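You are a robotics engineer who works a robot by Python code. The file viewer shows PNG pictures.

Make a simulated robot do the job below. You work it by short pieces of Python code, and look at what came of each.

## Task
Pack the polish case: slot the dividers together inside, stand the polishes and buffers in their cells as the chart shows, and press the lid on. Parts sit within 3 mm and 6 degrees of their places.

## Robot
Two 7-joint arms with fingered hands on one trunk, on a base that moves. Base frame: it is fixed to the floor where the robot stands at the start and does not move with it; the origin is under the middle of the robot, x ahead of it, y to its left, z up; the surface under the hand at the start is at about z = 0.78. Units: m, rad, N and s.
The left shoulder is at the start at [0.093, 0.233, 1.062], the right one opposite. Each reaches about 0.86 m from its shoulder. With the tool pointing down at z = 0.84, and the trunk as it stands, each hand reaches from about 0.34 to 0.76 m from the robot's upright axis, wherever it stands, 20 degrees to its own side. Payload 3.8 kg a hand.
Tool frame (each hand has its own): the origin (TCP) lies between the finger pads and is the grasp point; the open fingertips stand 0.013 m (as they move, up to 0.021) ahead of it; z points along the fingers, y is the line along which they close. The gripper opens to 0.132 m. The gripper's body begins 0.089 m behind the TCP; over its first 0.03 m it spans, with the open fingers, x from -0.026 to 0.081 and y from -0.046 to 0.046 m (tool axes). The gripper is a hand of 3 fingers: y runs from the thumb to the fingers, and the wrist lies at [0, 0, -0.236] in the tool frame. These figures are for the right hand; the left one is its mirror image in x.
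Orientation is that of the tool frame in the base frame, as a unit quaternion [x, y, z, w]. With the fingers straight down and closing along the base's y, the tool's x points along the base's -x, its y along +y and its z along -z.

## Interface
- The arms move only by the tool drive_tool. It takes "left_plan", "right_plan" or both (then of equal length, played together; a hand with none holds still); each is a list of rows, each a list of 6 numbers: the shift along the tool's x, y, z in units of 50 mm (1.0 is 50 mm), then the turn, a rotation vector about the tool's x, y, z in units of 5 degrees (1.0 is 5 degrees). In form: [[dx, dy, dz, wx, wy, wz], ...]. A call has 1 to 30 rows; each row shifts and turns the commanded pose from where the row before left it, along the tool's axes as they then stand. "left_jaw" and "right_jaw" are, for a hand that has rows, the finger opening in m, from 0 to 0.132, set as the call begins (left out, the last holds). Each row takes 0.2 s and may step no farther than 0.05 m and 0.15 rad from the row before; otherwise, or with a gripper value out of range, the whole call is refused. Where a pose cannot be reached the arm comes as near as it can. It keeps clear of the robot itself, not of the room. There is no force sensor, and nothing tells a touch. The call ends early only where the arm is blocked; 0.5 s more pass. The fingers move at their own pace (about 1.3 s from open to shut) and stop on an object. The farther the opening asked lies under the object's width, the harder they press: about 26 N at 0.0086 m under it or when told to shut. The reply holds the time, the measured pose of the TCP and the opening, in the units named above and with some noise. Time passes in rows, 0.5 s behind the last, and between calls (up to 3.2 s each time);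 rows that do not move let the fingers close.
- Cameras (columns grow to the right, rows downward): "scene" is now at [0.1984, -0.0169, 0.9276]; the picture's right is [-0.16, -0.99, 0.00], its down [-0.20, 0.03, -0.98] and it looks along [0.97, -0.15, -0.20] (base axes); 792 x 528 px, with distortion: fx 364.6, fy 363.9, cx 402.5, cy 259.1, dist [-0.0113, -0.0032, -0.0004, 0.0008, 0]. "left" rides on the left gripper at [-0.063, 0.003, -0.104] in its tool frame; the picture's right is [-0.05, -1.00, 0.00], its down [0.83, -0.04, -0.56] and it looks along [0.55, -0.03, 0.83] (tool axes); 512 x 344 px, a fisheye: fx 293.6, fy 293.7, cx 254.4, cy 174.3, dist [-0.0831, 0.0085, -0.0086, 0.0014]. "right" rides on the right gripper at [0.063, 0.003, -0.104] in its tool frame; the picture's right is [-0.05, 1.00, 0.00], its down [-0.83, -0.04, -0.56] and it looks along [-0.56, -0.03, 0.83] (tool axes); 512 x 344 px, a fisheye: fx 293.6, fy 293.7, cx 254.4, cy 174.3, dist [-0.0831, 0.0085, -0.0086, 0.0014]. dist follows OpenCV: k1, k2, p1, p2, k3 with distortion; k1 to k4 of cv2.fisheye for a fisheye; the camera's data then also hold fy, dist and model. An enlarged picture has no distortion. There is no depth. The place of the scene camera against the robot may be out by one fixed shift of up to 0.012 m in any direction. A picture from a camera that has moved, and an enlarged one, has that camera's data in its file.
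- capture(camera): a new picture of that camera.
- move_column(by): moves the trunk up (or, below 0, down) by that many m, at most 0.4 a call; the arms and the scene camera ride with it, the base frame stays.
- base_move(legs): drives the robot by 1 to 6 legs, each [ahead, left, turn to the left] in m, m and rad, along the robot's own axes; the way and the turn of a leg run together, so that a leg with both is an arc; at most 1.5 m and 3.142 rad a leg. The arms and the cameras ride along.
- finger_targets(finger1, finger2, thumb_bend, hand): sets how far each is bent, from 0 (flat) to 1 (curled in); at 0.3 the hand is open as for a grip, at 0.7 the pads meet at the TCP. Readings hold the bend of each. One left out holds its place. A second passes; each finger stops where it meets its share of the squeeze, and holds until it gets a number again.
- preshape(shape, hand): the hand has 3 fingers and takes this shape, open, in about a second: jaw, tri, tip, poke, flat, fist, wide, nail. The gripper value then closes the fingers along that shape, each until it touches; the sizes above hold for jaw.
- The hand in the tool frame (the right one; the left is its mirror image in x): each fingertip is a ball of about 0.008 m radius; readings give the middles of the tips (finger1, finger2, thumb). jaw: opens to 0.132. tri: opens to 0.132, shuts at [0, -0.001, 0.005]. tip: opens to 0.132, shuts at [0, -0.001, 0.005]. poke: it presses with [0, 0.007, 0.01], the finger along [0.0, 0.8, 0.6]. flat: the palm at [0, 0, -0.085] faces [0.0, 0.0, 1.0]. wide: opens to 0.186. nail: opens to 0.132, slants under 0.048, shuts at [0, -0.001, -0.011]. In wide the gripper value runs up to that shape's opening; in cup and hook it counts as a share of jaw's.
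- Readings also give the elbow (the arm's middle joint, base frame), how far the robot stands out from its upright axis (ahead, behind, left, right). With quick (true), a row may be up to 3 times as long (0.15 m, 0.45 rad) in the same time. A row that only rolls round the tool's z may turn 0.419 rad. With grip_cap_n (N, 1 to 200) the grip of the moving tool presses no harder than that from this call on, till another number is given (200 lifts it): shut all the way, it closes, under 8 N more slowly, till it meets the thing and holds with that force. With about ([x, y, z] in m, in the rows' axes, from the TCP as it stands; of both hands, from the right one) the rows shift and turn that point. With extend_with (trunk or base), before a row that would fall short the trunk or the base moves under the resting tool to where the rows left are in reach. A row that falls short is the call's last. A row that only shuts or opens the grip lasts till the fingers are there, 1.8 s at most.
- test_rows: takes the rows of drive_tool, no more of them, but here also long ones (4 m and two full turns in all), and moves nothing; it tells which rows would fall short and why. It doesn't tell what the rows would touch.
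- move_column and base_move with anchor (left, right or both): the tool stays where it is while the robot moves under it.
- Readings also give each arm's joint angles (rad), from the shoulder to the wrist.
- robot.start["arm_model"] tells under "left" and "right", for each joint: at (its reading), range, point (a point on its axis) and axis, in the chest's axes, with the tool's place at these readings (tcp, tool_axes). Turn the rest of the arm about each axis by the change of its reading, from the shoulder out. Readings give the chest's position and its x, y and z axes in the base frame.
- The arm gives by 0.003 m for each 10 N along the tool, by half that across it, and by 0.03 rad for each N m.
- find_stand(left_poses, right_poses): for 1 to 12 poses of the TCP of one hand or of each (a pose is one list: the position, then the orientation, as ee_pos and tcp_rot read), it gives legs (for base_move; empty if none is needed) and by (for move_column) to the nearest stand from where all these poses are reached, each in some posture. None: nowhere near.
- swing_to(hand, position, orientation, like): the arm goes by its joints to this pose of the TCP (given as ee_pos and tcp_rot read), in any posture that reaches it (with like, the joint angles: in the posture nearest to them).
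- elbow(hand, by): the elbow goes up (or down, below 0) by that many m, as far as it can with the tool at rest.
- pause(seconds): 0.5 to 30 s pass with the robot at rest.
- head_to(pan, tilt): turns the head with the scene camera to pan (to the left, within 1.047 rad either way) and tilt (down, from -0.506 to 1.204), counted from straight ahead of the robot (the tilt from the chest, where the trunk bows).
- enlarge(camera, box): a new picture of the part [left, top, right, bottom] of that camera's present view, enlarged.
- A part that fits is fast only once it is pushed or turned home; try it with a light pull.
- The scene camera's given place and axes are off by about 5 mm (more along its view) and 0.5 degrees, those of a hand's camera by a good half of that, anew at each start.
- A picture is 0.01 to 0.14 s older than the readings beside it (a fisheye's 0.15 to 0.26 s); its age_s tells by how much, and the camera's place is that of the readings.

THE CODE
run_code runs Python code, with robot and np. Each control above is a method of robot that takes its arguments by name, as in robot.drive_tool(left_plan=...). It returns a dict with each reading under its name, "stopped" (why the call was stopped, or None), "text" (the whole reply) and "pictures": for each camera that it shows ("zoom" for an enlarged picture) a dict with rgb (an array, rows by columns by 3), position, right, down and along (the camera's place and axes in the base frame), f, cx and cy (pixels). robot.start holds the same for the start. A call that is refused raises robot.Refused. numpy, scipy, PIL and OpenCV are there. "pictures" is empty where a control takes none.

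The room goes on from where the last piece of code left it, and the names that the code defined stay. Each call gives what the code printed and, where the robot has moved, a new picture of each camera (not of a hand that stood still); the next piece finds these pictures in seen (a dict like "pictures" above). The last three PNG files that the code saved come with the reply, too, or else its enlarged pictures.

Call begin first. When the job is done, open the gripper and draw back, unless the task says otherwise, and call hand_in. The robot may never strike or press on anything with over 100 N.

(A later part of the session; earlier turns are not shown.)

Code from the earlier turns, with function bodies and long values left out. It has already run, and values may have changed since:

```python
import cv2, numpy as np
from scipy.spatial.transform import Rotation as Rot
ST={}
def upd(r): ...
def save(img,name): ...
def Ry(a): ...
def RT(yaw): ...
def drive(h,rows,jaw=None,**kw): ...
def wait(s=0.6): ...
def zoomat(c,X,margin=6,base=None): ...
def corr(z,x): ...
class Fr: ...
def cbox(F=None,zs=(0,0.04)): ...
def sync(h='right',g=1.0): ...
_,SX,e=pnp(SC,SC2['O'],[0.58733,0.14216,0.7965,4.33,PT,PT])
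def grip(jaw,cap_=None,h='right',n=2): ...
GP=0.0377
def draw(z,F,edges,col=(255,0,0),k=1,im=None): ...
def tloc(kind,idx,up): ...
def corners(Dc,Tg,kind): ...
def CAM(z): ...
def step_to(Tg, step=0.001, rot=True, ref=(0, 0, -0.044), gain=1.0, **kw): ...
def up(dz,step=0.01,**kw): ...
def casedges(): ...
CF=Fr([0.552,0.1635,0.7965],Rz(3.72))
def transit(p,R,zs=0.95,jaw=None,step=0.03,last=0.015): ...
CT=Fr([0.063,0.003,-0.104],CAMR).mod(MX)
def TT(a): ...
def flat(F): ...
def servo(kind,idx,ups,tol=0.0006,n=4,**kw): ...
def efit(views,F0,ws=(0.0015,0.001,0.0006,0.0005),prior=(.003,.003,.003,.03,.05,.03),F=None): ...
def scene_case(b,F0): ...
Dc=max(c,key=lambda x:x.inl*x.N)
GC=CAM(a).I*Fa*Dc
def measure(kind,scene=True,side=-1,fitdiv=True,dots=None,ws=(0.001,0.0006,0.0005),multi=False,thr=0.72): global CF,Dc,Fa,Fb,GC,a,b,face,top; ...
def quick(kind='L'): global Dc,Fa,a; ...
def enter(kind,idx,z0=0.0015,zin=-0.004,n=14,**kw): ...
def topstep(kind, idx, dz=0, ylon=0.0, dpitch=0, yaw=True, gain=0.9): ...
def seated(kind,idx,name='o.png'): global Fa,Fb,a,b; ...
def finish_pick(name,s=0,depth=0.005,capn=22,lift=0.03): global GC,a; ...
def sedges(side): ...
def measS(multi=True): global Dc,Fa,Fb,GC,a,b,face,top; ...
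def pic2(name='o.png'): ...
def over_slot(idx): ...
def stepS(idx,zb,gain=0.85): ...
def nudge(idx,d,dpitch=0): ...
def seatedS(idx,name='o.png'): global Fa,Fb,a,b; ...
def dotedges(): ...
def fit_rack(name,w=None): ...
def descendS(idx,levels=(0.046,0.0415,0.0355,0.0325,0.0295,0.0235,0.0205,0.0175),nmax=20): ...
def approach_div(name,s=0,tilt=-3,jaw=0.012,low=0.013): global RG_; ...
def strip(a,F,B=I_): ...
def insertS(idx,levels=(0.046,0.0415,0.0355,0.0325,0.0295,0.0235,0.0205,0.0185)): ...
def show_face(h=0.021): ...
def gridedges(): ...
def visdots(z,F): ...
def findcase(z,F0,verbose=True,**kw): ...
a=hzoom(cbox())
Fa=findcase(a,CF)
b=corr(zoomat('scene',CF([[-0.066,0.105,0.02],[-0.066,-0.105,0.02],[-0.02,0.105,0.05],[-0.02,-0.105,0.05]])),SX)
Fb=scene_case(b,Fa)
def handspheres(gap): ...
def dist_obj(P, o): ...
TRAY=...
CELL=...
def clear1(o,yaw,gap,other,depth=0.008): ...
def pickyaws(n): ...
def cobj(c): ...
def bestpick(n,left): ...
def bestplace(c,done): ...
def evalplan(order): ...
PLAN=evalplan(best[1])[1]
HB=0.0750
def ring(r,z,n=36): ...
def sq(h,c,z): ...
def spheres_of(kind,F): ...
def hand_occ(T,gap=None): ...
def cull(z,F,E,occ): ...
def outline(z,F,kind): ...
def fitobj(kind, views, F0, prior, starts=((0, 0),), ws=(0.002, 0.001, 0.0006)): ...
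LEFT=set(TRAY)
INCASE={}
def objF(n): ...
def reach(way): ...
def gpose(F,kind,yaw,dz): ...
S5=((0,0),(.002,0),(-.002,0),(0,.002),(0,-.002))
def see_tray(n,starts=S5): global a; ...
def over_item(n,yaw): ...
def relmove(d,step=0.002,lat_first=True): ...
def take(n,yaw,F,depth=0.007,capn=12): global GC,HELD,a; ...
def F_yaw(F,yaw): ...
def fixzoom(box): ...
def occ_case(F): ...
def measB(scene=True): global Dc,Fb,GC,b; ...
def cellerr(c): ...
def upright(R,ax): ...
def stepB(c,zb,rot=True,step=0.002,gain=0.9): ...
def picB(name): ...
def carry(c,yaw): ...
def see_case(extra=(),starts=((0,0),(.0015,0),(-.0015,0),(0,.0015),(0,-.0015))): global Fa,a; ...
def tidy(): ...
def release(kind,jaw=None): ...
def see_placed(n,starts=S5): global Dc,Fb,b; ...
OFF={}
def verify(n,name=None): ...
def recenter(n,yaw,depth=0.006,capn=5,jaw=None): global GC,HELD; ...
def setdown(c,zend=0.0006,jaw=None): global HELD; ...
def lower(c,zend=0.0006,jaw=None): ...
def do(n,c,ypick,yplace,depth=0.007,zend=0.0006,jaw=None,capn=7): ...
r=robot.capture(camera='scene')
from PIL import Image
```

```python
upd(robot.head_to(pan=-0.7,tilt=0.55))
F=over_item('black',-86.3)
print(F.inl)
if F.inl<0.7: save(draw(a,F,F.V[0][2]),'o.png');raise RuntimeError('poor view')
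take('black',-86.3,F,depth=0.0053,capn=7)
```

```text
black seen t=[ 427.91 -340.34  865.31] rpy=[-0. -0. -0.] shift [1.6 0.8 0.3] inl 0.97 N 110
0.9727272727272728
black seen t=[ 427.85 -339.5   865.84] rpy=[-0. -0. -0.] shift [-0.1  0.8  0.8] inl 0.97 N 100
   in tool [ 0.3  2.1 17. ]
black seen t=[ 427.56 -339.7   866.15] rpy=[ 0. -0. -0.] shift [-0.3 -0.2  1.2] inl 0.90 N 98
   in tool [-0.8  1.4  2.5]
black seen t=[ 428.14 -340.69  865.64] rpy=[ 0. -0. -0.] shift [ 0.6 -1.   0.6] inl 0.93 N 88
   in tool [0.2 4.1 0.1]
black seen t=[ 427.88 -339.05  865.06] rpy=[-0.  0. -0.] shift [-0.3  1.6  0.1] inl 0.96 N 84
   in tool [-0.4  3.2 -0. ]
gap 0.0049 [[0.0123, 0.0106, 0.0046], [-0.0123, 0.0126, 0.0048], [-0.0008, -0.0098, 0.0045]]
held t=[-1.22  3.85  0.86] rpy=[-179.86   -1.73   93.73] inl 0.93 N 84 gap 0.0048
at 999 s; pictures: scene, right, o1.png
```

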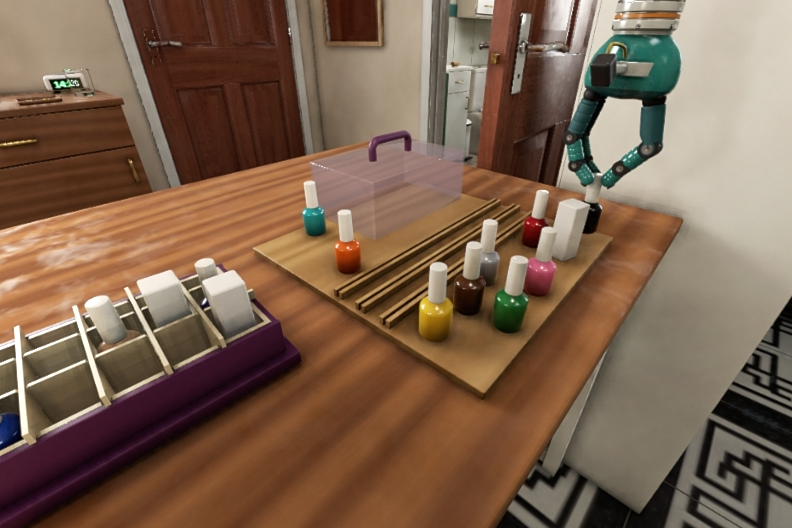

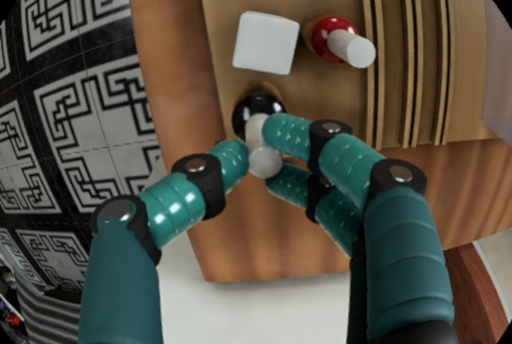

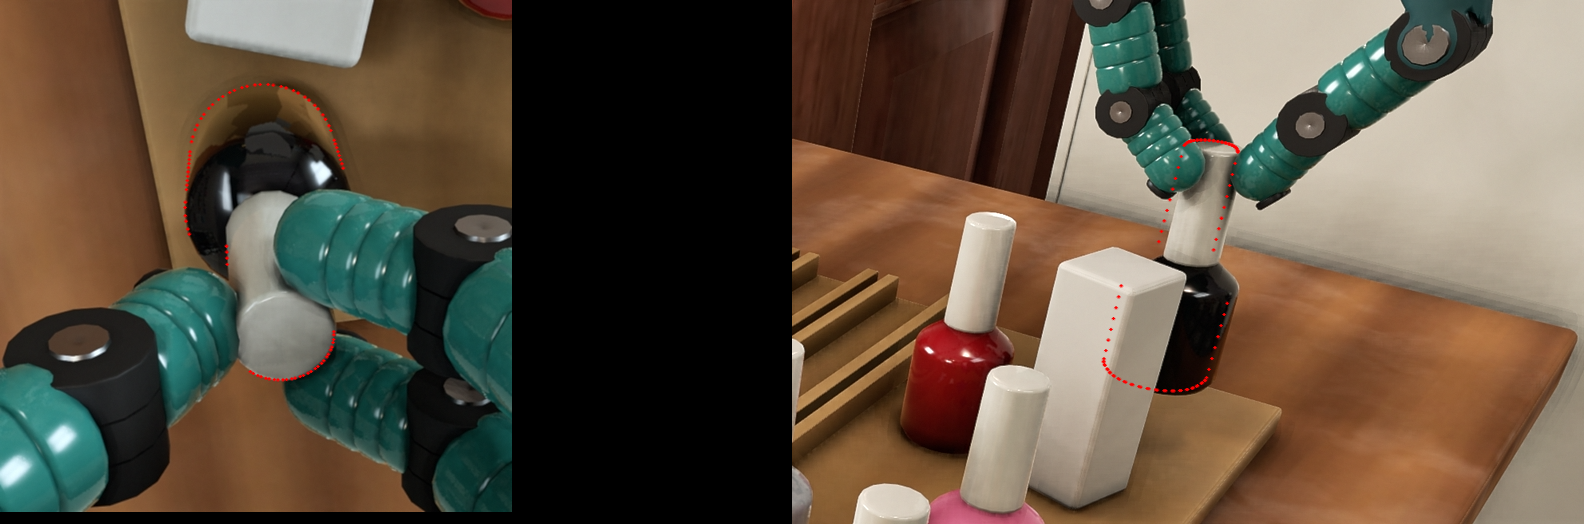

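```python
tidy();carry((-1,-1),45)
```

```text
case t=[551.58 163.75 796.54] rpy=[ 0.01 -0.01  3.61] inl 0.89 | slip t=[-0.3   1.03  1.76] rpy=[-0.06 -0.42  0.  ] inl 0.76 N 153
  bottom [-2.6  2.8 68.6] tilt [ 0.1 -0.6] 
  case t=[551.47 163.27 795.61] rpy=[0.04 0.01 3.67] inl 0.89 | slip t=[-0.12 -0.22 -0.06] rpy=[ 0.21 -0.12 -0.  ] inl 0.77 N 156
  bottom [-0.4  0.7 49.4] tilt [ 0.5 -0.1]
at 1012 s; pictures: scene, right, o2.png
```

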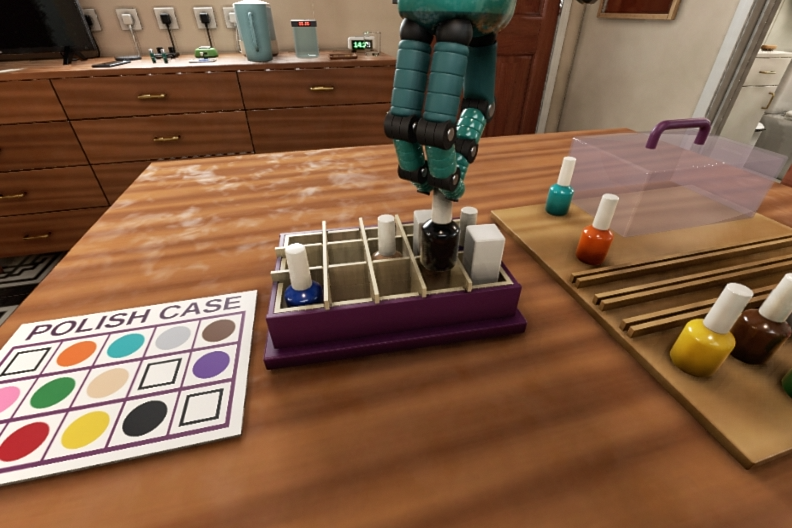

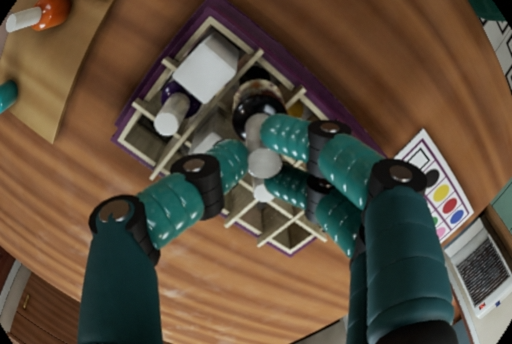

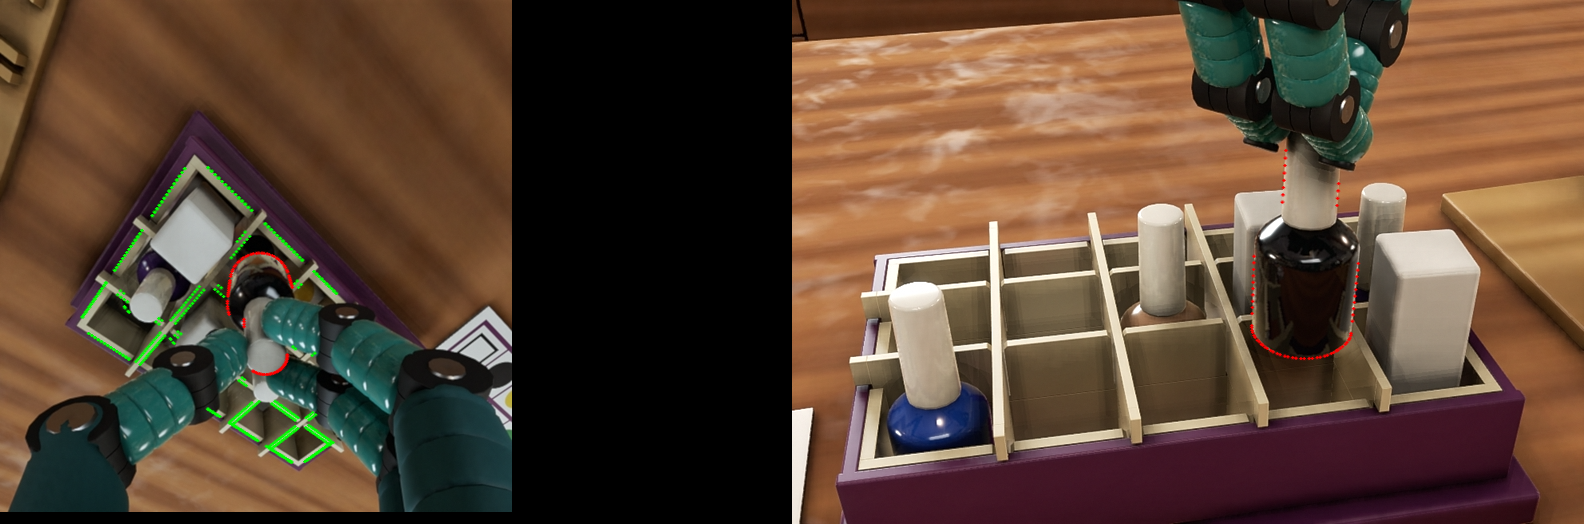

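```python
print(CT*GC);tidy();lower((-1,-1),zend=0.002,jaw=0.014)
```

```text
t=[-0.39  3.52 -0.86] rpy=[-179.72   -1.19   93.73]
  bottom [-0.4  0.7 49.4] tilt [ 0.5 -0.1] 
  case t=[551.62 163.65 796.98] rpy=[0.04 0.   3.65] inl 0.91 | slip t=[0.04 0.5  0.21] rpy=[-1.91  0.98 -0.02] inl 0.81 N 160
  bottom [ 2.3 -0.7 47.2] tilt [-2. -0.] 
  case t=[552.04 163.14 795.81] rpy=[ 0.02 -0.01  3.64] inl 0.91 | slip t=[ 0.08 -0.21 -0.34] rpy=[0.11 0.18 0.  ] inl 0.76 N 157
  bottom [ 0.6  0.7 46.1] tilt [-0.3 -0.1] 
  case t=[551.13 163.17 796.53] rpy=[0.03 0.01 3.69] inl 0.93 | slip t=[-0.26  0.02  0.44] rpy=[ 1.2  -0.87 -0.01] inl 0.77 N 159
  bottom [-1.3 -0.7 40. ] tilt [1.2 0. ] 
  case t=[551.85 163.11 796.83] rpy=[ 0.03 -0.01  3.71] inl 0.94 | slip t=[-0.04  0.03  0.1 ] rpy=[-0.08 -0.05  0.  ] inl 0.72 N 153
  bottom [-0.3  0.1 29.5] tilt [ 1.1 -0.1] 
  case t=[552.2  164.22 797.11] rpy=[0.04 0.01 3.7 ] inl 0.85 | slip t=[ 0.08 -0.39 -0.53] rpy=[0.34 0.12 0.  ] inl 0.71 N 89
  bottom [-0.4  0.5  9.2] tilt [1.3 0.3] 
  case t=[550.89 163.64 796.07] rpy=[0.08 0.02 3.72] inl 0.77 | slip t=[ 0.04 -0.19 -0.26] rpy=[ 0.22 -0.09 -0.  ] inl 0.66 N 87
  bottom [-0.5  0.4  4.8] tilt [1.6 0.3] 
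  case t=[551.32 163.13 795.73] rpy=[ 0.08 -0.    3.71] inl 0.81 | slip t=[ 0.14 -0.35 -0.78] rpy=[-0.13  1.03 -0.  ] inl 0.74 N 84
  bottom [ 1.4 -1.7  0.5] tilt [0.8 1. ] 
gap 0.0126 [[0.0123, 0.0158, 0.0046], [-0.0121, 0.0136, 0.0048], [-0.0001, -0.0151, 0.0062]]
PLACED black (-1, -1) top offset [-0.1 -0.3  0.8] [0.2 0.2 0. ] inl 0.94 N 110
at 1032 s; pictures: scene, right, o3.png
```

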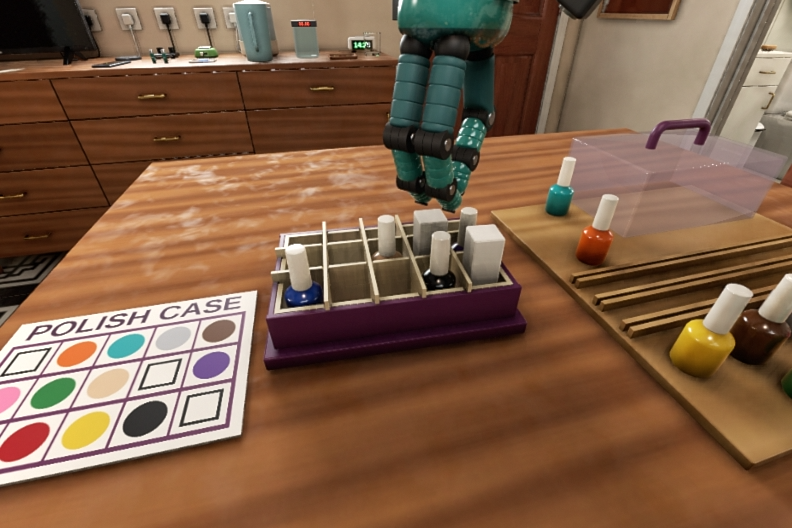

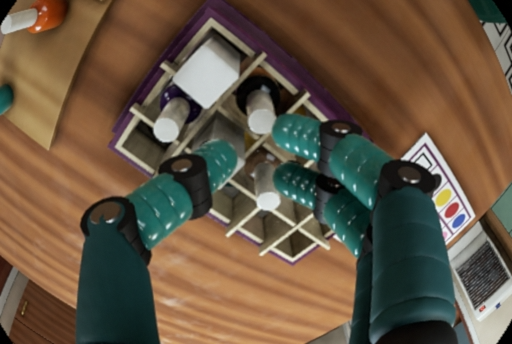

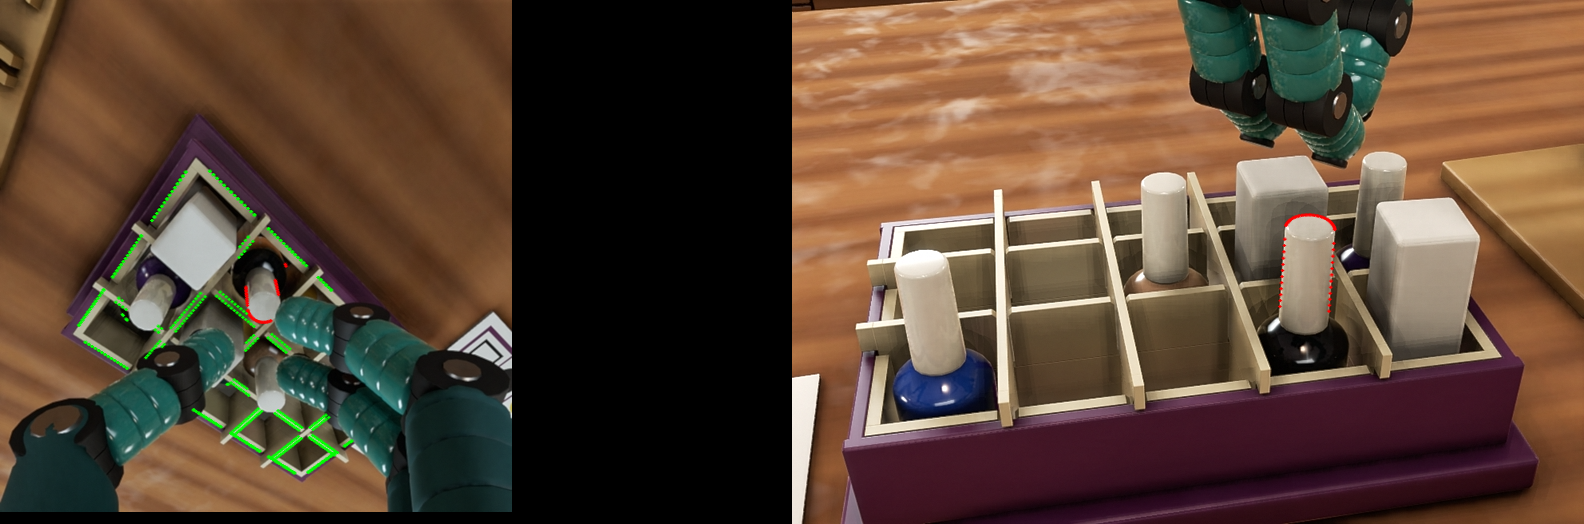

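```python
do('yellow',(-1,0),-41.3,45,depth=0.0055,zend=0.0015,jaw=0.0145);tidy()
```

```text
yellow seen t=[431.6  -66.94 866.23] rpy=[-0. -0.  0.] shift [ 0.7 -1.2  1.2] inl 0.98 N 128
yellow seen t=[430.96 -66.36 865.32] rpy=[-0. -0.  0.] shift [-0.6  0.6  0.3] inl 0.98 N 118
   in tool [ 0.3  2.1 18.8]
yellow seen t=[431.37 -65.92 865.63] rpy=[ 0. -0.  0.] shift [0.4 0.4 0.6] inl 1.00 N 112
   in tool [0.6 2.2 1.1]
yellow seen t=[431.71 -66.17 865.4 ] rpy=[-0. -0.  0.] shift [ 0.3 -0.2  0.4] inl 0.98 N 112
   in tool [-0.1  3.  -1.3]
gap 0.0048 [[0.0118, 0.0118, 0.0054], [-0.012, 0.011, 0.0045], [0.0, -0.0105, 0.0041]]
held t=[ 0.15  3.84 -2.04] rpy=[178.87  -0.74 138.52] inl 0.99 N 90 gap 0.0047
  case t=[551.63 163.52 797.72] rpy=[0.1  0.01 3.71] inl 0.80 | slip t=[ 0.1  -0.29 -0.09] rpy=[-0.31  0.7  -0.  ] inl 0.82 N 162
  bottom [ 2.7  0.9 64.1] tilt [0.1 0.4] 
  case t=[551.96 163.62 795.84] rpy=[ 0.02 -0.01  3.71] inl 0.85 | slip t=[-0.05  0.07  0.07] rpy=[-0.03 -0.01  0.  ] inl 0.85 N 163
  bottom [-0.1  0.4 51.2] tilt [0.1 0.5] 
  bottom [-0.1  0.4 51.2] tilt [0.1 0.5] 
  case t=[552.25 162.74 796.38] rpy=[0.   0.   3.69] inl 0.85 | slip t=[-0.01  0.02  0.04] rpy=[-0.02  0.01 -0.  ] inl 0.81 N 164
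  bottom [-0.  -0.2 46.1] tilt [-0.1  0.1] 
  case t=[551.82 163.49 798.16] rpy=[ 0.03 -0.    3.6 ] inl 0.85 | slip t=[-0.36 -0.63 -0.14] rpy=[ 1.51 -1.43 -0.02] inl 0.87 N 166
  bottom [-0.7  2.8 39.8] tilt [ 1.4 -1.5] 
  case t=[551.41 162.97 796.7 ] rpy=[0.04 0.03 3.69] inl 0.83 | slip t=[-0.47  0.18  0.61] rpy=[ 0.14 -1.32 -0.  ] inl 0.78 N 168
  bottom [-1.1  0.3 30.4] tilt [ 1.5 -2.8] 
  case t=[552.36 163.58 797.21] rpy=[ 0.05 -0.    3.66] inl 0.78 | slip t=[ 0.45  0.21 -0.28] rpy=[-0.3   1.47 -0.  ] inl 0.70 N 120
  bottom [-0.1 -0.9  9.5] tilt [ 1.3 -1.3] 
  case t=[551.31 163.38 796.95] rpy=[0.05 0.01 3.73] inl 0.75 | slip t=[-0.08 -0.14  0.09] rpy=[ 0.45 -0.1  -0.  ] inl 0.79 N 107
  bottom [-0.5 -0.3  4.1] tilt [ 1.7 -1.4] 
  case t=[551.71 163.61 795.97] rpy=[0.07 0.03 3.59] inl 0.80 | slip t=[ 0.07  0.03 -0.04] rpy=[-0.21 -0.    0.  ] inl 0.74 N 107
  bottom [-0.2 -0.3  2.6] tilt [ 1.6 -1.4] 
  case t=[551.46 162.76 796.11] rpy=[0.07 0.   3.6 ] inl 0.83 | slip t=[ 0.27 -0.13 -0.38] rpy=[0.14 0.33 0.  ] inl 0.72 N 109
  bottom [ 0.7 -0.6  0.9] tilt [ 1.7 -1.1] 
gap 0.015 [[0.0121, 0.0156, 0.0048], [-0.0124, 0.015, 0.0059], [-0.0001, -0.016, 0.0033]]
PLACED yellow (-1, 0) top offset [ 1.8 -1.1  0.7] [0.1 0.2 0. ] inl 0.83 N 111
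at 1081 s; pictures: scene, right, o3.png
```

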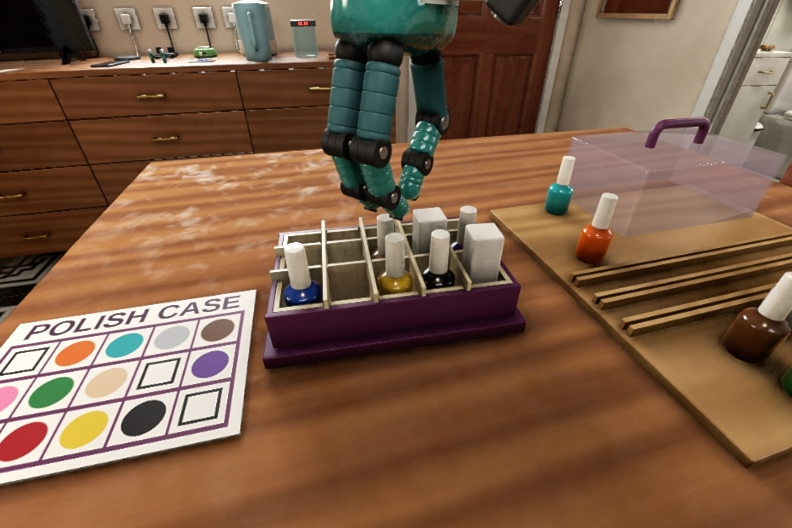

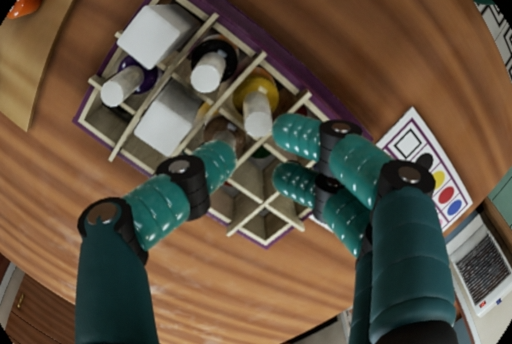

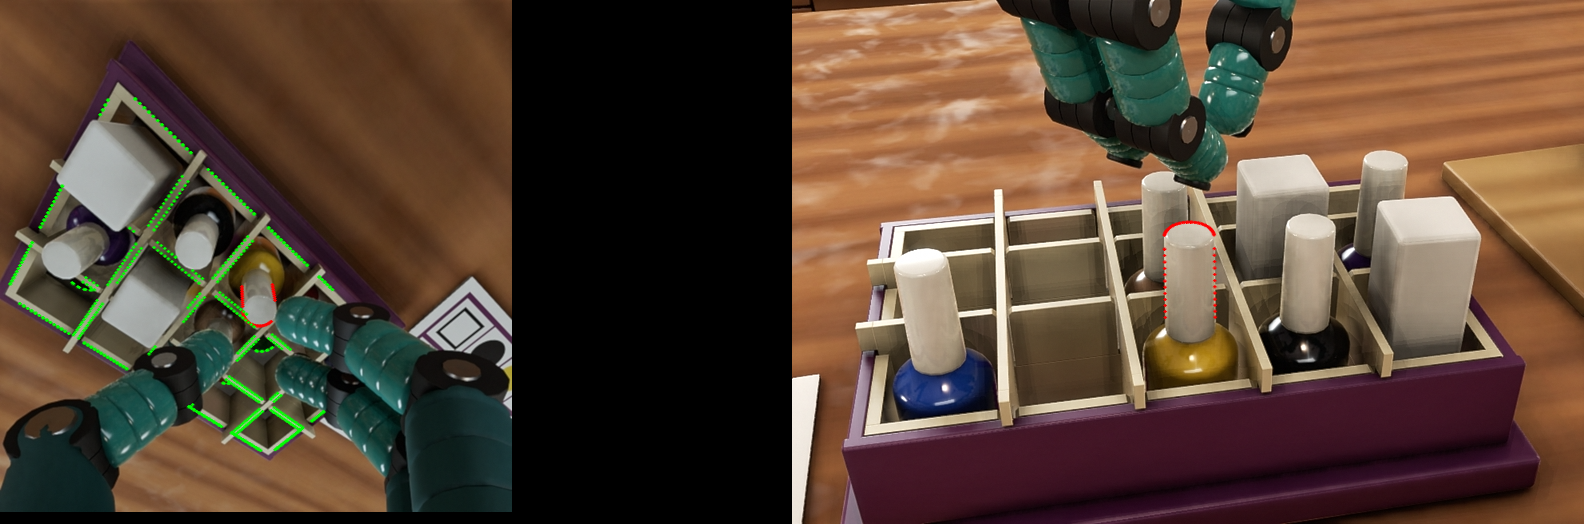

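```python
recenter('yellow',45,depth=0.0055,capn=5,jaw=0.0145)
```

```text
in tool t=[-0.07  2.4  -0.38] rpy=[ 179.67    0.21 -135.15]
gap 0.0053 [[0.0124, 0.0094, 0.005], [-0.0127, 0.0092, 0.0054], [0.0003, -0.0115, 0.0033]]
  case t=[552.63 163.03 796.75] rpy=[ 0.06 -0.    3.65] inl 0.77 | slip t=[ 0.24 -0.29  0.21] rpy=[0.35 0.06 0.  ] inl 0.83 N 100
  bottom [ 0.9 -0.4  3.9] tilt [-0.1 -0.2] 
  case t=[552.61 163.07 796.76] rpy=[0.06 0.   3.66] inl 0.77 | slip t=[ 0.01 -0.    0.  ] rpy=[ 0.04 -0.01 -0.  ] inl 0.81 N 101
  bottom [ 0.9 -0.4  3.8] tilt [-0.1 -0.3] 
  case t=[551.41 162.88 796.5 ] rpy=[0.08 0.   3.71] inl 0.75 | slip t=[ 0.    0.01 -0.03] rpy=[-0.08  0.11 -0.  ] inl 0.73 N 98
  bottom [-0.3 -0.3  2.6] tilt [ 0.  -0.2] 
  case t=[552.23 162.38 796.1 ] rpy=[0.04 0.01 3.68] inl 0.79 | slip t=[-0.23  0.39  0.36] rpy=[-1.65 -0.97  0.01] inl 0.70 N 107
  bottom [ 0.9 -1.1  1.2] tilt [-0.9  1.5] 
gap 0.0139 [[0.0124, 0.0152, 0.0049], [-0.0119, 0.0154, 0.0064], [0.0003, -0.0162, 0.0039]]
PLACED yellow (-1, 0) top offset [ 1.2 -1.5  0.7] [0.  0.1 0. ] inl 0.95 N 116
at 1103 s; pictures: scene, o3.png
```

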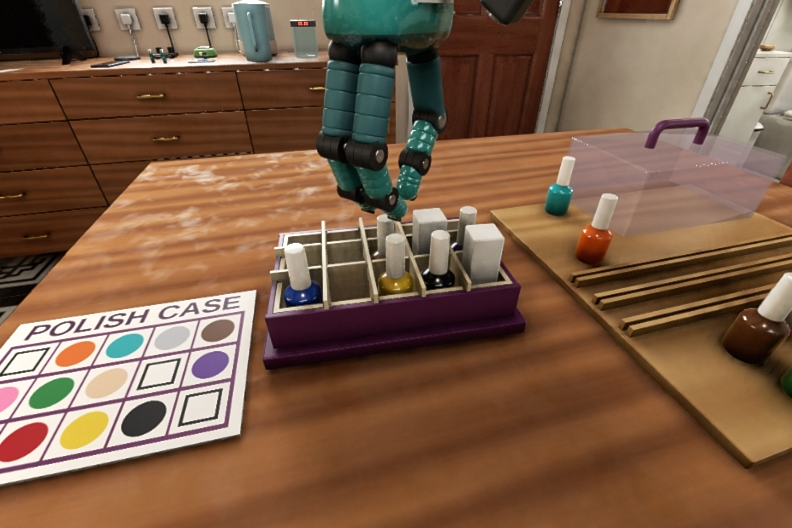

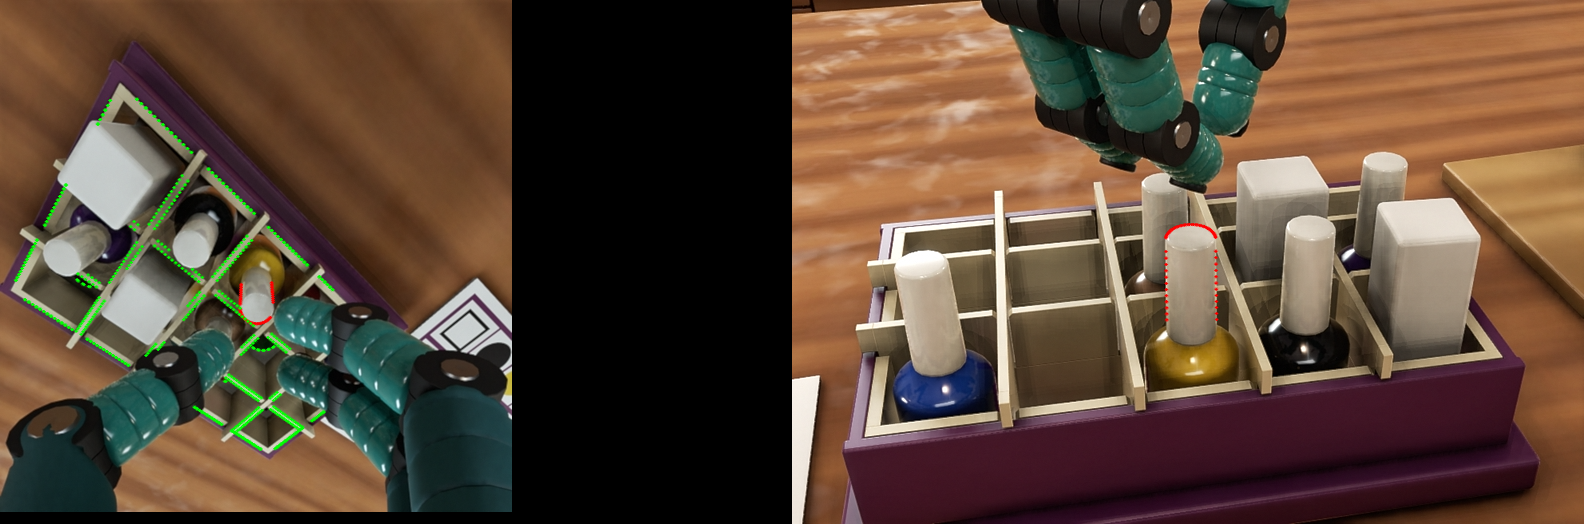

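```python
def setdown(c,zend=0.0006,jaw=None,tries=8):
    global HELD
    kind=TRAY[HELD][0];z0=0.0007 if kind=='bot' else -0.0003   # reading when standing
    zt=max(zend,z0+0.0008)
    bot,ax,yw=cellerr(c)
    for k in range(tries):
        ok=np.linalg.norm(bot[:2])<0.0009+0.00006*k and bot[2]<zt+0.0008 and np.linalg.norm(Dc.t[:2]-np.array(c)*GP)<0.0018+0.0001*k
        if ok: break
        if bot[2]<z0+0.0004: # standing: lift a little first
            up(0.0015,0.001);measB();bot,ax,yw=cellerr(c)
        stepB(c,zt,rot=np.linalg.norm(ax[:2])>0.015,step=0.001,gain=0.9);measB();bot,ax,yw=cellerr(c)
        if Dc.inl<0.4 or np.abs(bot[:2]).max()>0.004: picB('o3.png');raise RuntimeError('check')
    if bot[2]>zt+0.0015: picB('o3.png');raise RuntimeError('still high')
    release(kind,jaw);INCASE[HELD]=c;n=HELD;HELD=None
    up(0.014,0.002);up(0.026,0.008);wait(0.5);sync();verify(n,'o3.png')
recenter('yellow',45,depth=0.0055,capn=5,jaw=0.0145)
```

```text
in tool t=[ 0.52  3.48 -0.73] rpy=[-179.83    0.25 -134.64]
gap 0.0051 [[0.0117, 0.0105, 0.0044], [-0.0128, 0.0111, 0.0064], [0.0004, -0.0116, 0.0036]]
  case t=[551.48 163.65 795.27] rpy=[ 0.08 -0.    3.67] inl 0.73 | slip t=[ 0.99 -0.4   0.44] rpy=[ 0.94 -0.5  -0.  ] inl 0.71 N 119
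  bottom [2.3 0.5 4.3] tilt [-0.5 -0.8] 
  case t=[551.1  163.17 795.73] rpy=[0.09 0.   3.68] inl 0.73 | slip t=[-0.04 -0.07  0.13] rpy=[0.22 0.57 0.  ] inl 0.70 N 105
  bottom [-0.1 -0.9  2.9] tilt [ 0.2 -0.3] 
  case t=[552.45 162.73 795.87] rpy=[ 0.05 -0.02  3.64] inl 0.74 | slip t=[-0.04 -0.07  0.14] rpy=[0.25 0.39 0.  ] inl 0.69 N 110
  bottom [-0.4  0.4  2.9] tilt [ 0.6 -0.5] 
  bottom [-0.4  0.4  2.9] tilt [ 0.6 -0.5] 
  case t=[550.52 163.45 795.86] rpy=[0.08 0.01 3.7 ] inl 0.73 | slip t=[0.05 0.07 0.07] rpy=[-0.17 -0.36  0.  ] inl 0.65 N 109
  bottom [0.1 0.3 1. ] tilt [ 0.3 -0.4] 
gap 0.0131 [[0.0119, 0.0157, 0.0064], [-0.0126, 0.0147, 0.005], [0.0003, -0.0159, 0.004]]
PLACED yellow (-1, 0) top offset [ 0.9 -0.2  0.8] [-0.  0. -0.] inl 0.96 N 114
at 1126 s; pictures: scene, o3.png
```

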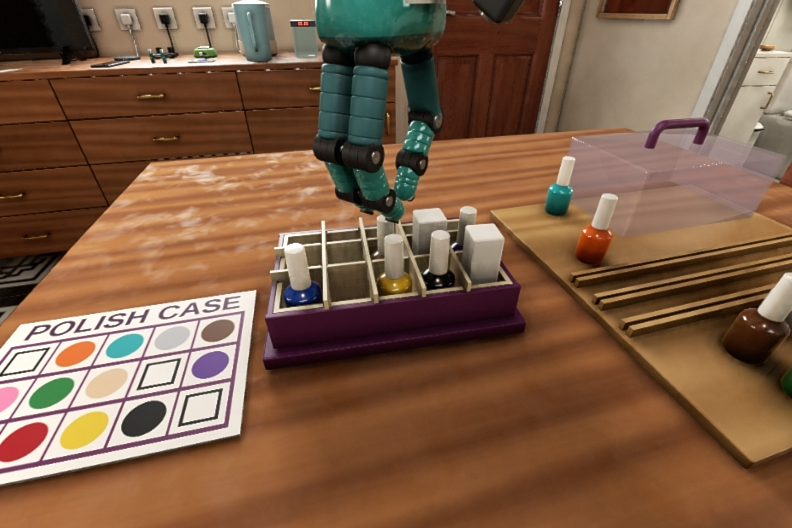

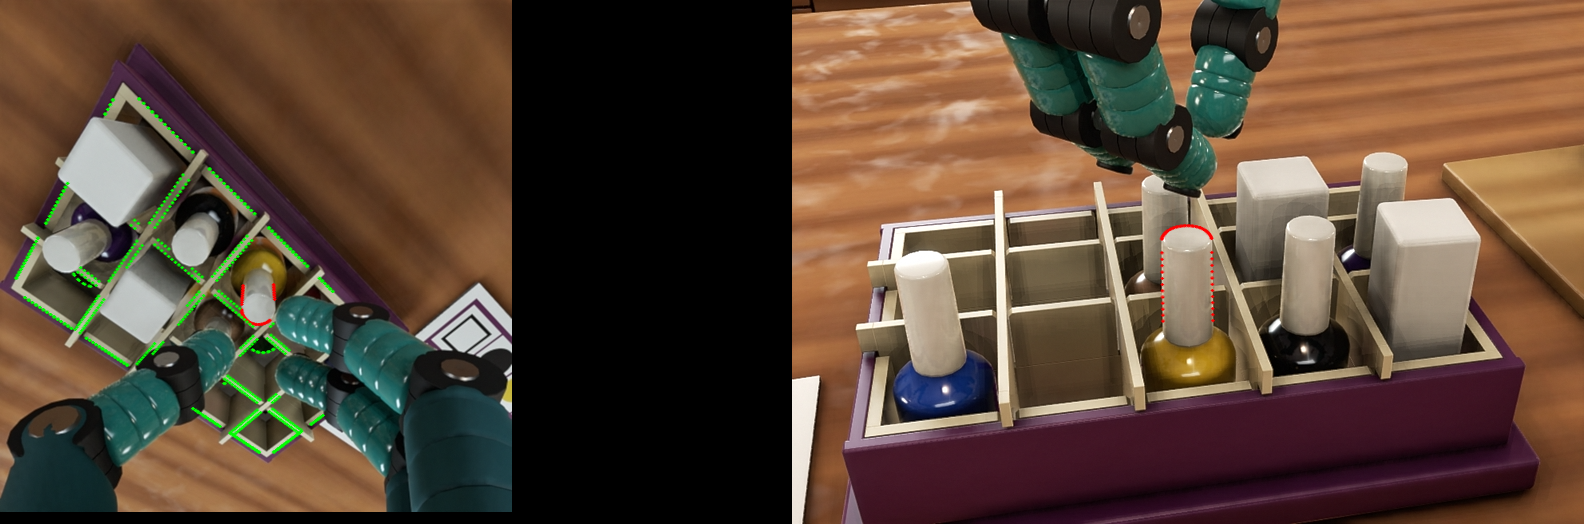

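```python
R=RT(3.7-45);transit(CF([0,0,HB+0.04]),R,zs=0.915,jaw=0.03);verify('beige','o3.png')
```

```text
PLACED beige (0, 0) top offset [-1.8  1.2  0.9] [ 0.1 -0.1 -0. ] inl 0.94 N 124
at 1131 s; pictures: scene, right, o3.png
```

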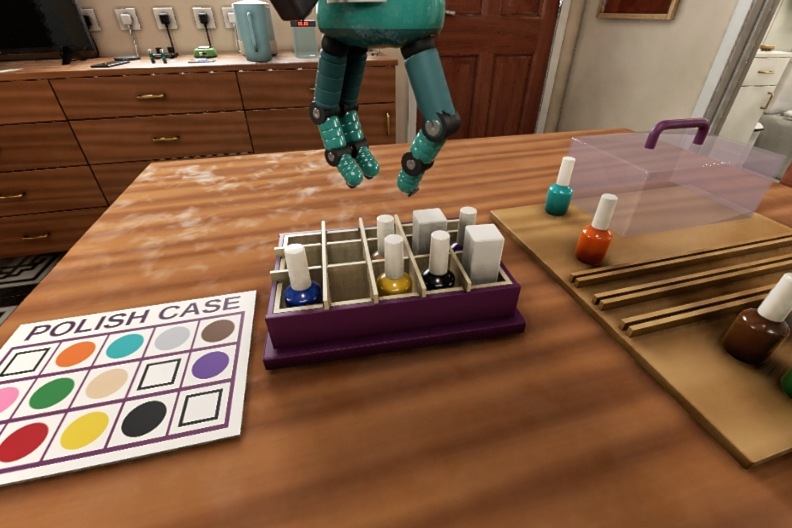

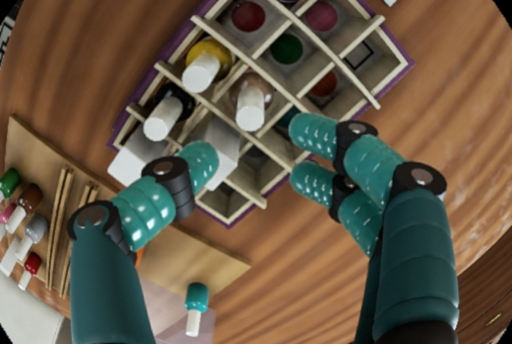

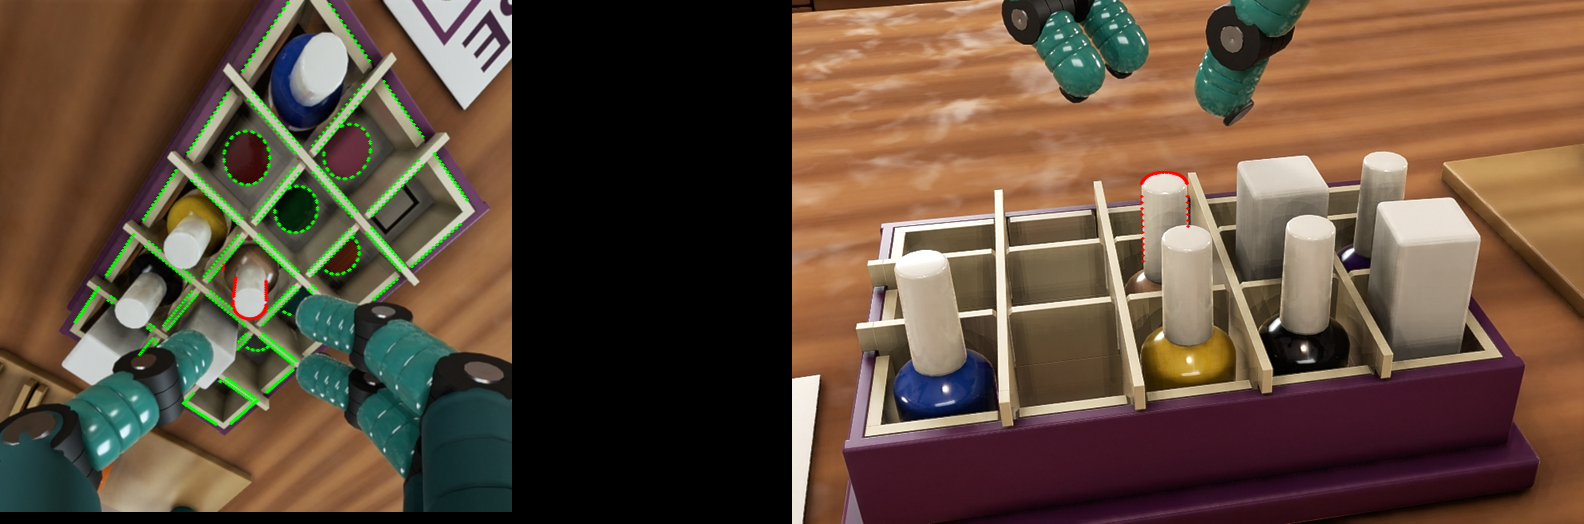

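```python
def clr(n,c=None,gap=0.0145,depth=0.0055,yaws=range(-165,91,15)):
    c=c or INCASE[n];o=list(cobj(c));o[3]=0.0757 if o[0]=='bot' else 0.0747
    if n in OFF and n in INCASE: o[1]+=OFF[n][0]/1000;o[2]+=OFF[n][1]/1000
    out={}
    for y in yaws:
        v=[]
        for m,q in INCASE.items():
            if m==n: continue
            t=list(cobj(q));t[3]=0.0757 if t[0]=='bot' else 0.0747;t[1]+=OFF[m][0]/1000;t[2]+=OFF[m][1]/1000
            v.append(clear1(tuple(o),y,gap,tuple(t),depth))
        out[y]=round(min(v)*1000,1)
    return out
print(OFF);print(clr('beige'))
```

```text
{'blue': array([-0.8,  0.5,  1.8]), 'bfar': array([ 0.5, -1.2, -1.5]), 'black': array([-0.1, -0.3,  0.8]), 'yellow': array([ 0.9, -0.2,  0.8]), 'beige': array([-1.8,  1.2,  0.9])}
Traceback (most recent call last):
  File "code108", line 13, in <module>
    print(OFF);print(clr('beige'))
                     ~~~^^^^^^^^^
  File "code108", line 9, in clr
    t=list(cobj(q));t[3]=0.0757 if t[0]=='bot' else 0.0747;t[1]+=OFF[m][0]/1000;t[2]+=OFF[m][1]/1000
                                                                 ~~~^^^
KeyError: 'purple'
at 1131 s; pictures: none, as the robot has not moved
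```

```python
OFF.setdefault('purple',np.zeros(3));OFF.setdefault('bmid',np.zeros(3));print(clr('beige'))
```

```text
{-165: np.float64(-4.9), -150: np.float64(-5.3), -135: np.float64(-4.6), -120: np.float64(-2.3), -105: np.float64(-1.5), -90: np.float64(-3.7), -75: np.float64(-2.5), -60: np.float64(1.7), -45: np.float64(3.9), -30: np.float64(-0.5), -15: np.float64(-2.5), 0: np.float64(-3.2), 15: np.float64(-2.5), 30: np.float64(-0.6), 45: np.float64(-2.3), 60: np.float64(-5.9), 75: np.float64(-5.1), 90: np.float64(-1.1)}
at 1131 s; pictures: none, as the robot has not moved
```

```python
print(clr('beige',yaws=range(-56,-38,2)));recenter('beige',-48,depth=0.0055,capn=5,jaw=0.0145)
```

```text
{-56: np.float64(3.1), -54: np.float64(3.8), -52: np.float64(4.6), -50: np.float64(5.3), -48: np.float64(4.9), -46: np.float64(4.2), -44: np.float64(3.5), -42: np.float64(2.9), -40: np.float64(2.2)}
in tool t=[-0.5   3.86 -0.82] rpy=[-179.79    0.32  131.77]
gap 0.006 [[0.0126, 0.0089, 0.0054], [-0.0122, 0.0114, 0.0049], [-0.0004, -0.0122, 0.0039]]
  case t=[551.39 163.57 796.33] rpy=[-0.03  0.09  3.63] inl 0.76 | slip t=[-1.25 -1.54  0.07] rpy=[ 1.2  -1.14 -0.01] inl 0.71 N 115
  bottom [0.1 2.  3.2] tilt [-1.2 -1.4] 
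  case t=[552.87 164.15 796.82] rpy=[-0.01  0.1   3.65] inl 0.74 | slip t=[-0.02 -0.07 -0.03] rpy=[ 0.19 -0.6  -0.  ] inl 0.64 N 109
  bottom [0.6 0.7 3.2] tilt [-0.6 -0.3] 
  case t=[552.93 164.14 796.8 ] rpy=[-0.    0.1   3.65] inl 0.73 | slip t=[ 0.13 -0.02 -0.15] rpy=[0.29 0.15 0.  ] inl 0.62 N 113
  bottom [0.6 1.  3. ] tilt [-0.5 -0.6] 
  case t=[553.13 164.55 795.91] rpy=[0.  0.1 3.7] inl 0.72 | slip t=[-0.    0.04 -0.03] rpy=[-0.28 -0.16  0.  ] inl 0.66 N 104
  bottom [ 0.6 -0.4  2.9] tilt [-0.7 -0.4] 
  bottom [ 0.6 -0.4  2.9] tilt [-0.7 -0.4] 
  case t=[551.91 163.29 796.16] rpy=[-0.   -0.01  3.78] inl 0.75 | slip t=[-0.08  0.18  0.21] rpy=[-1.08  0.6  -0.01] inl 0.71 N 125
  bottom [-1.9 -2.1  1.8] tilt [-0.1  0.7] 
  case t=[552.1  163.45 796.72] rpy=[-0.01  0.02  3.66] inl 0.70 | slip t=[ 0.16 -0.13 -0.19] rpy=[0.36 0.73 0.  ] inl 0.72 N 116
  bottom [-0.5  0.8  2.2] tilt [0.8 0.4] 
gap 0.0134 [[0.0133, 0.0154, 0.006], [-0.0125, 0.0163, 0.006], [0.0008, -0.0175, 0.0042]]
PLACED beige (0, 0) top offset [-2.   0.7  0.9] [0.1 0.  0. ] inl 0.92 N 112
at 1156 s; pictures: scene, right, o3.png
```

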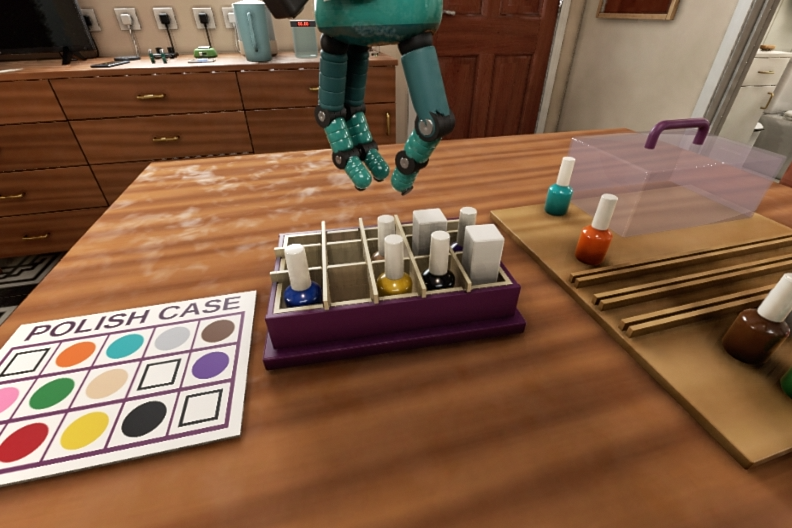

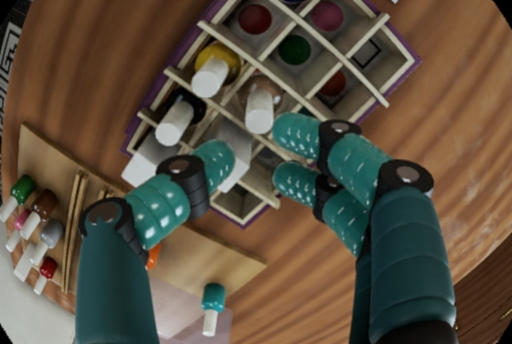

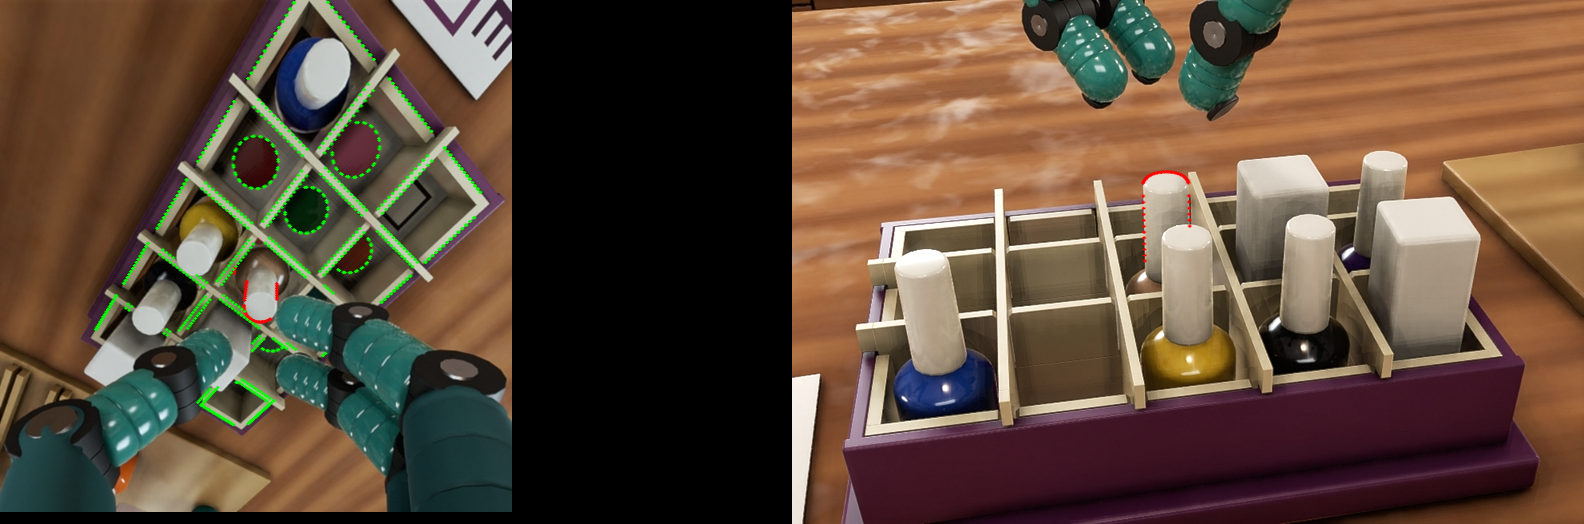

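```python
def recenter2(n,yaw,depth=0.0055,capn=5,jaw=None,tgt=(0,0)):
    global GC,HELD
    c=INCASE[n];kind=TRAY[n][0];R=RT(3.7+yaw);o=np.array([0,0.0026 if kind=='bot' else 0,0]);jaw=jaw or(0.0145 if kind=='bot' else 0.031)
    transit(CF([c[0]*GP,c[1]*GP,HB+0.03])-R@o,R,zs=0.91,jaw=jaw);P=[]
    for dz in(0.015,0.003,0):
        see_placed(n);P.append(Dc.t.copy());d=(Fa*Dc).t+[0,0,0.0047-depth+dz]-R@o-TT(a).t;relmove(d,0.002)
    for k in range(4):
        see_placed(n);g=TT(a).I*Fa*Dc;print('in tool',(g.t*1000).round(1))
        if np.abs(g.t[:2]-o[:2]).max()<0.0008 or k==3: break
        relmove(TT(a).R@np.r_[g.t[:2]-o[:2],0]*[1,1,0]*0.9,0.001,False)
    P=np.array(P);print('foot',((P[:,:2]-np.array(c)*GP)*1000).round(1).tolist());foot=np.r_[P[:,:2].mean(0),0]
    GC=CT.I*g;HELD=n;del INCASE[n]
    def look():
        wait(0.7);see_case([lambda a:spheres_of(kind,CAM(a)*GC)]);return Fa.I*CAM(a)
    grip(0.0,capn,n=5);C=look();fc=C.I(foot)
    up(0.002,0.001);goal=np.array([c[0]*GP+tgt[0],c[1]*GP+tgt[1],0.0007])
    for k in range(10):
        C=look();e=C(fc)-goal;print('  foot err',(e*1000).round(1),'inl %.2f'%Fa.inl)
        if np.linalg.norm(e[:2])<0.0005+0.00005*k and e[2]<0.0007: break
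        if np.abs(e).max()>0.005: raise RuntimeError('check')
        if e[2]<-0.0007: fc=C.I(C(fc)*[1,1,0]);up(0.0012,0.001)
        relmove(-(Fa.R@e)*0.9,0.001)
    measB();cellerr(c)
    release(kind,jaw);INCASE[HELD]=c;HELD=None
    up(0.014,0.002);up(0.026,0.008);wait(0.5);sync();verify(n,'o3.png')
recenter2('beige',-49)
```

```text
in tool [-0.   2.  -0.9]
foot [[-2.0, 0.7], [-2.1, 0.7], [-1.9, 0.5]]
gap 0.0027 [[0.0116, 0.01, 0.0061], [-0.0128, 0.0099, 0.0064], [0.0006, -0.0109, 0.0037]]
  foot err [-2.   0.5  1.4] inl 0.73
  foot err [0.3 0.2 0.6] inl 0.72
  case t=[551.98 162.88 796.1 ] rpy=[-0.04 -0.    3.61] inl 0.74 | slip t=[ 0.22 -0.06  0.15] rpy=[0.85 1.25 0.01] inl 0.72 N 127
  bottom [-0.9  1.5  2.5] tilt [ 1.2 -1.1] 
gap 0.0139 [[0.0121, 0.0147, 0.0052], [-0.0118, 0.0155, 0.0061], [-0.0007, -0.0155, 0.0042]]
PLACED beige (0, 0) top offset [1.8 0.5 0.9] [ 0.1 -0.  -0. ] inl 0.94 N 100
at 1177 s; pictures: scene, o3.png
```

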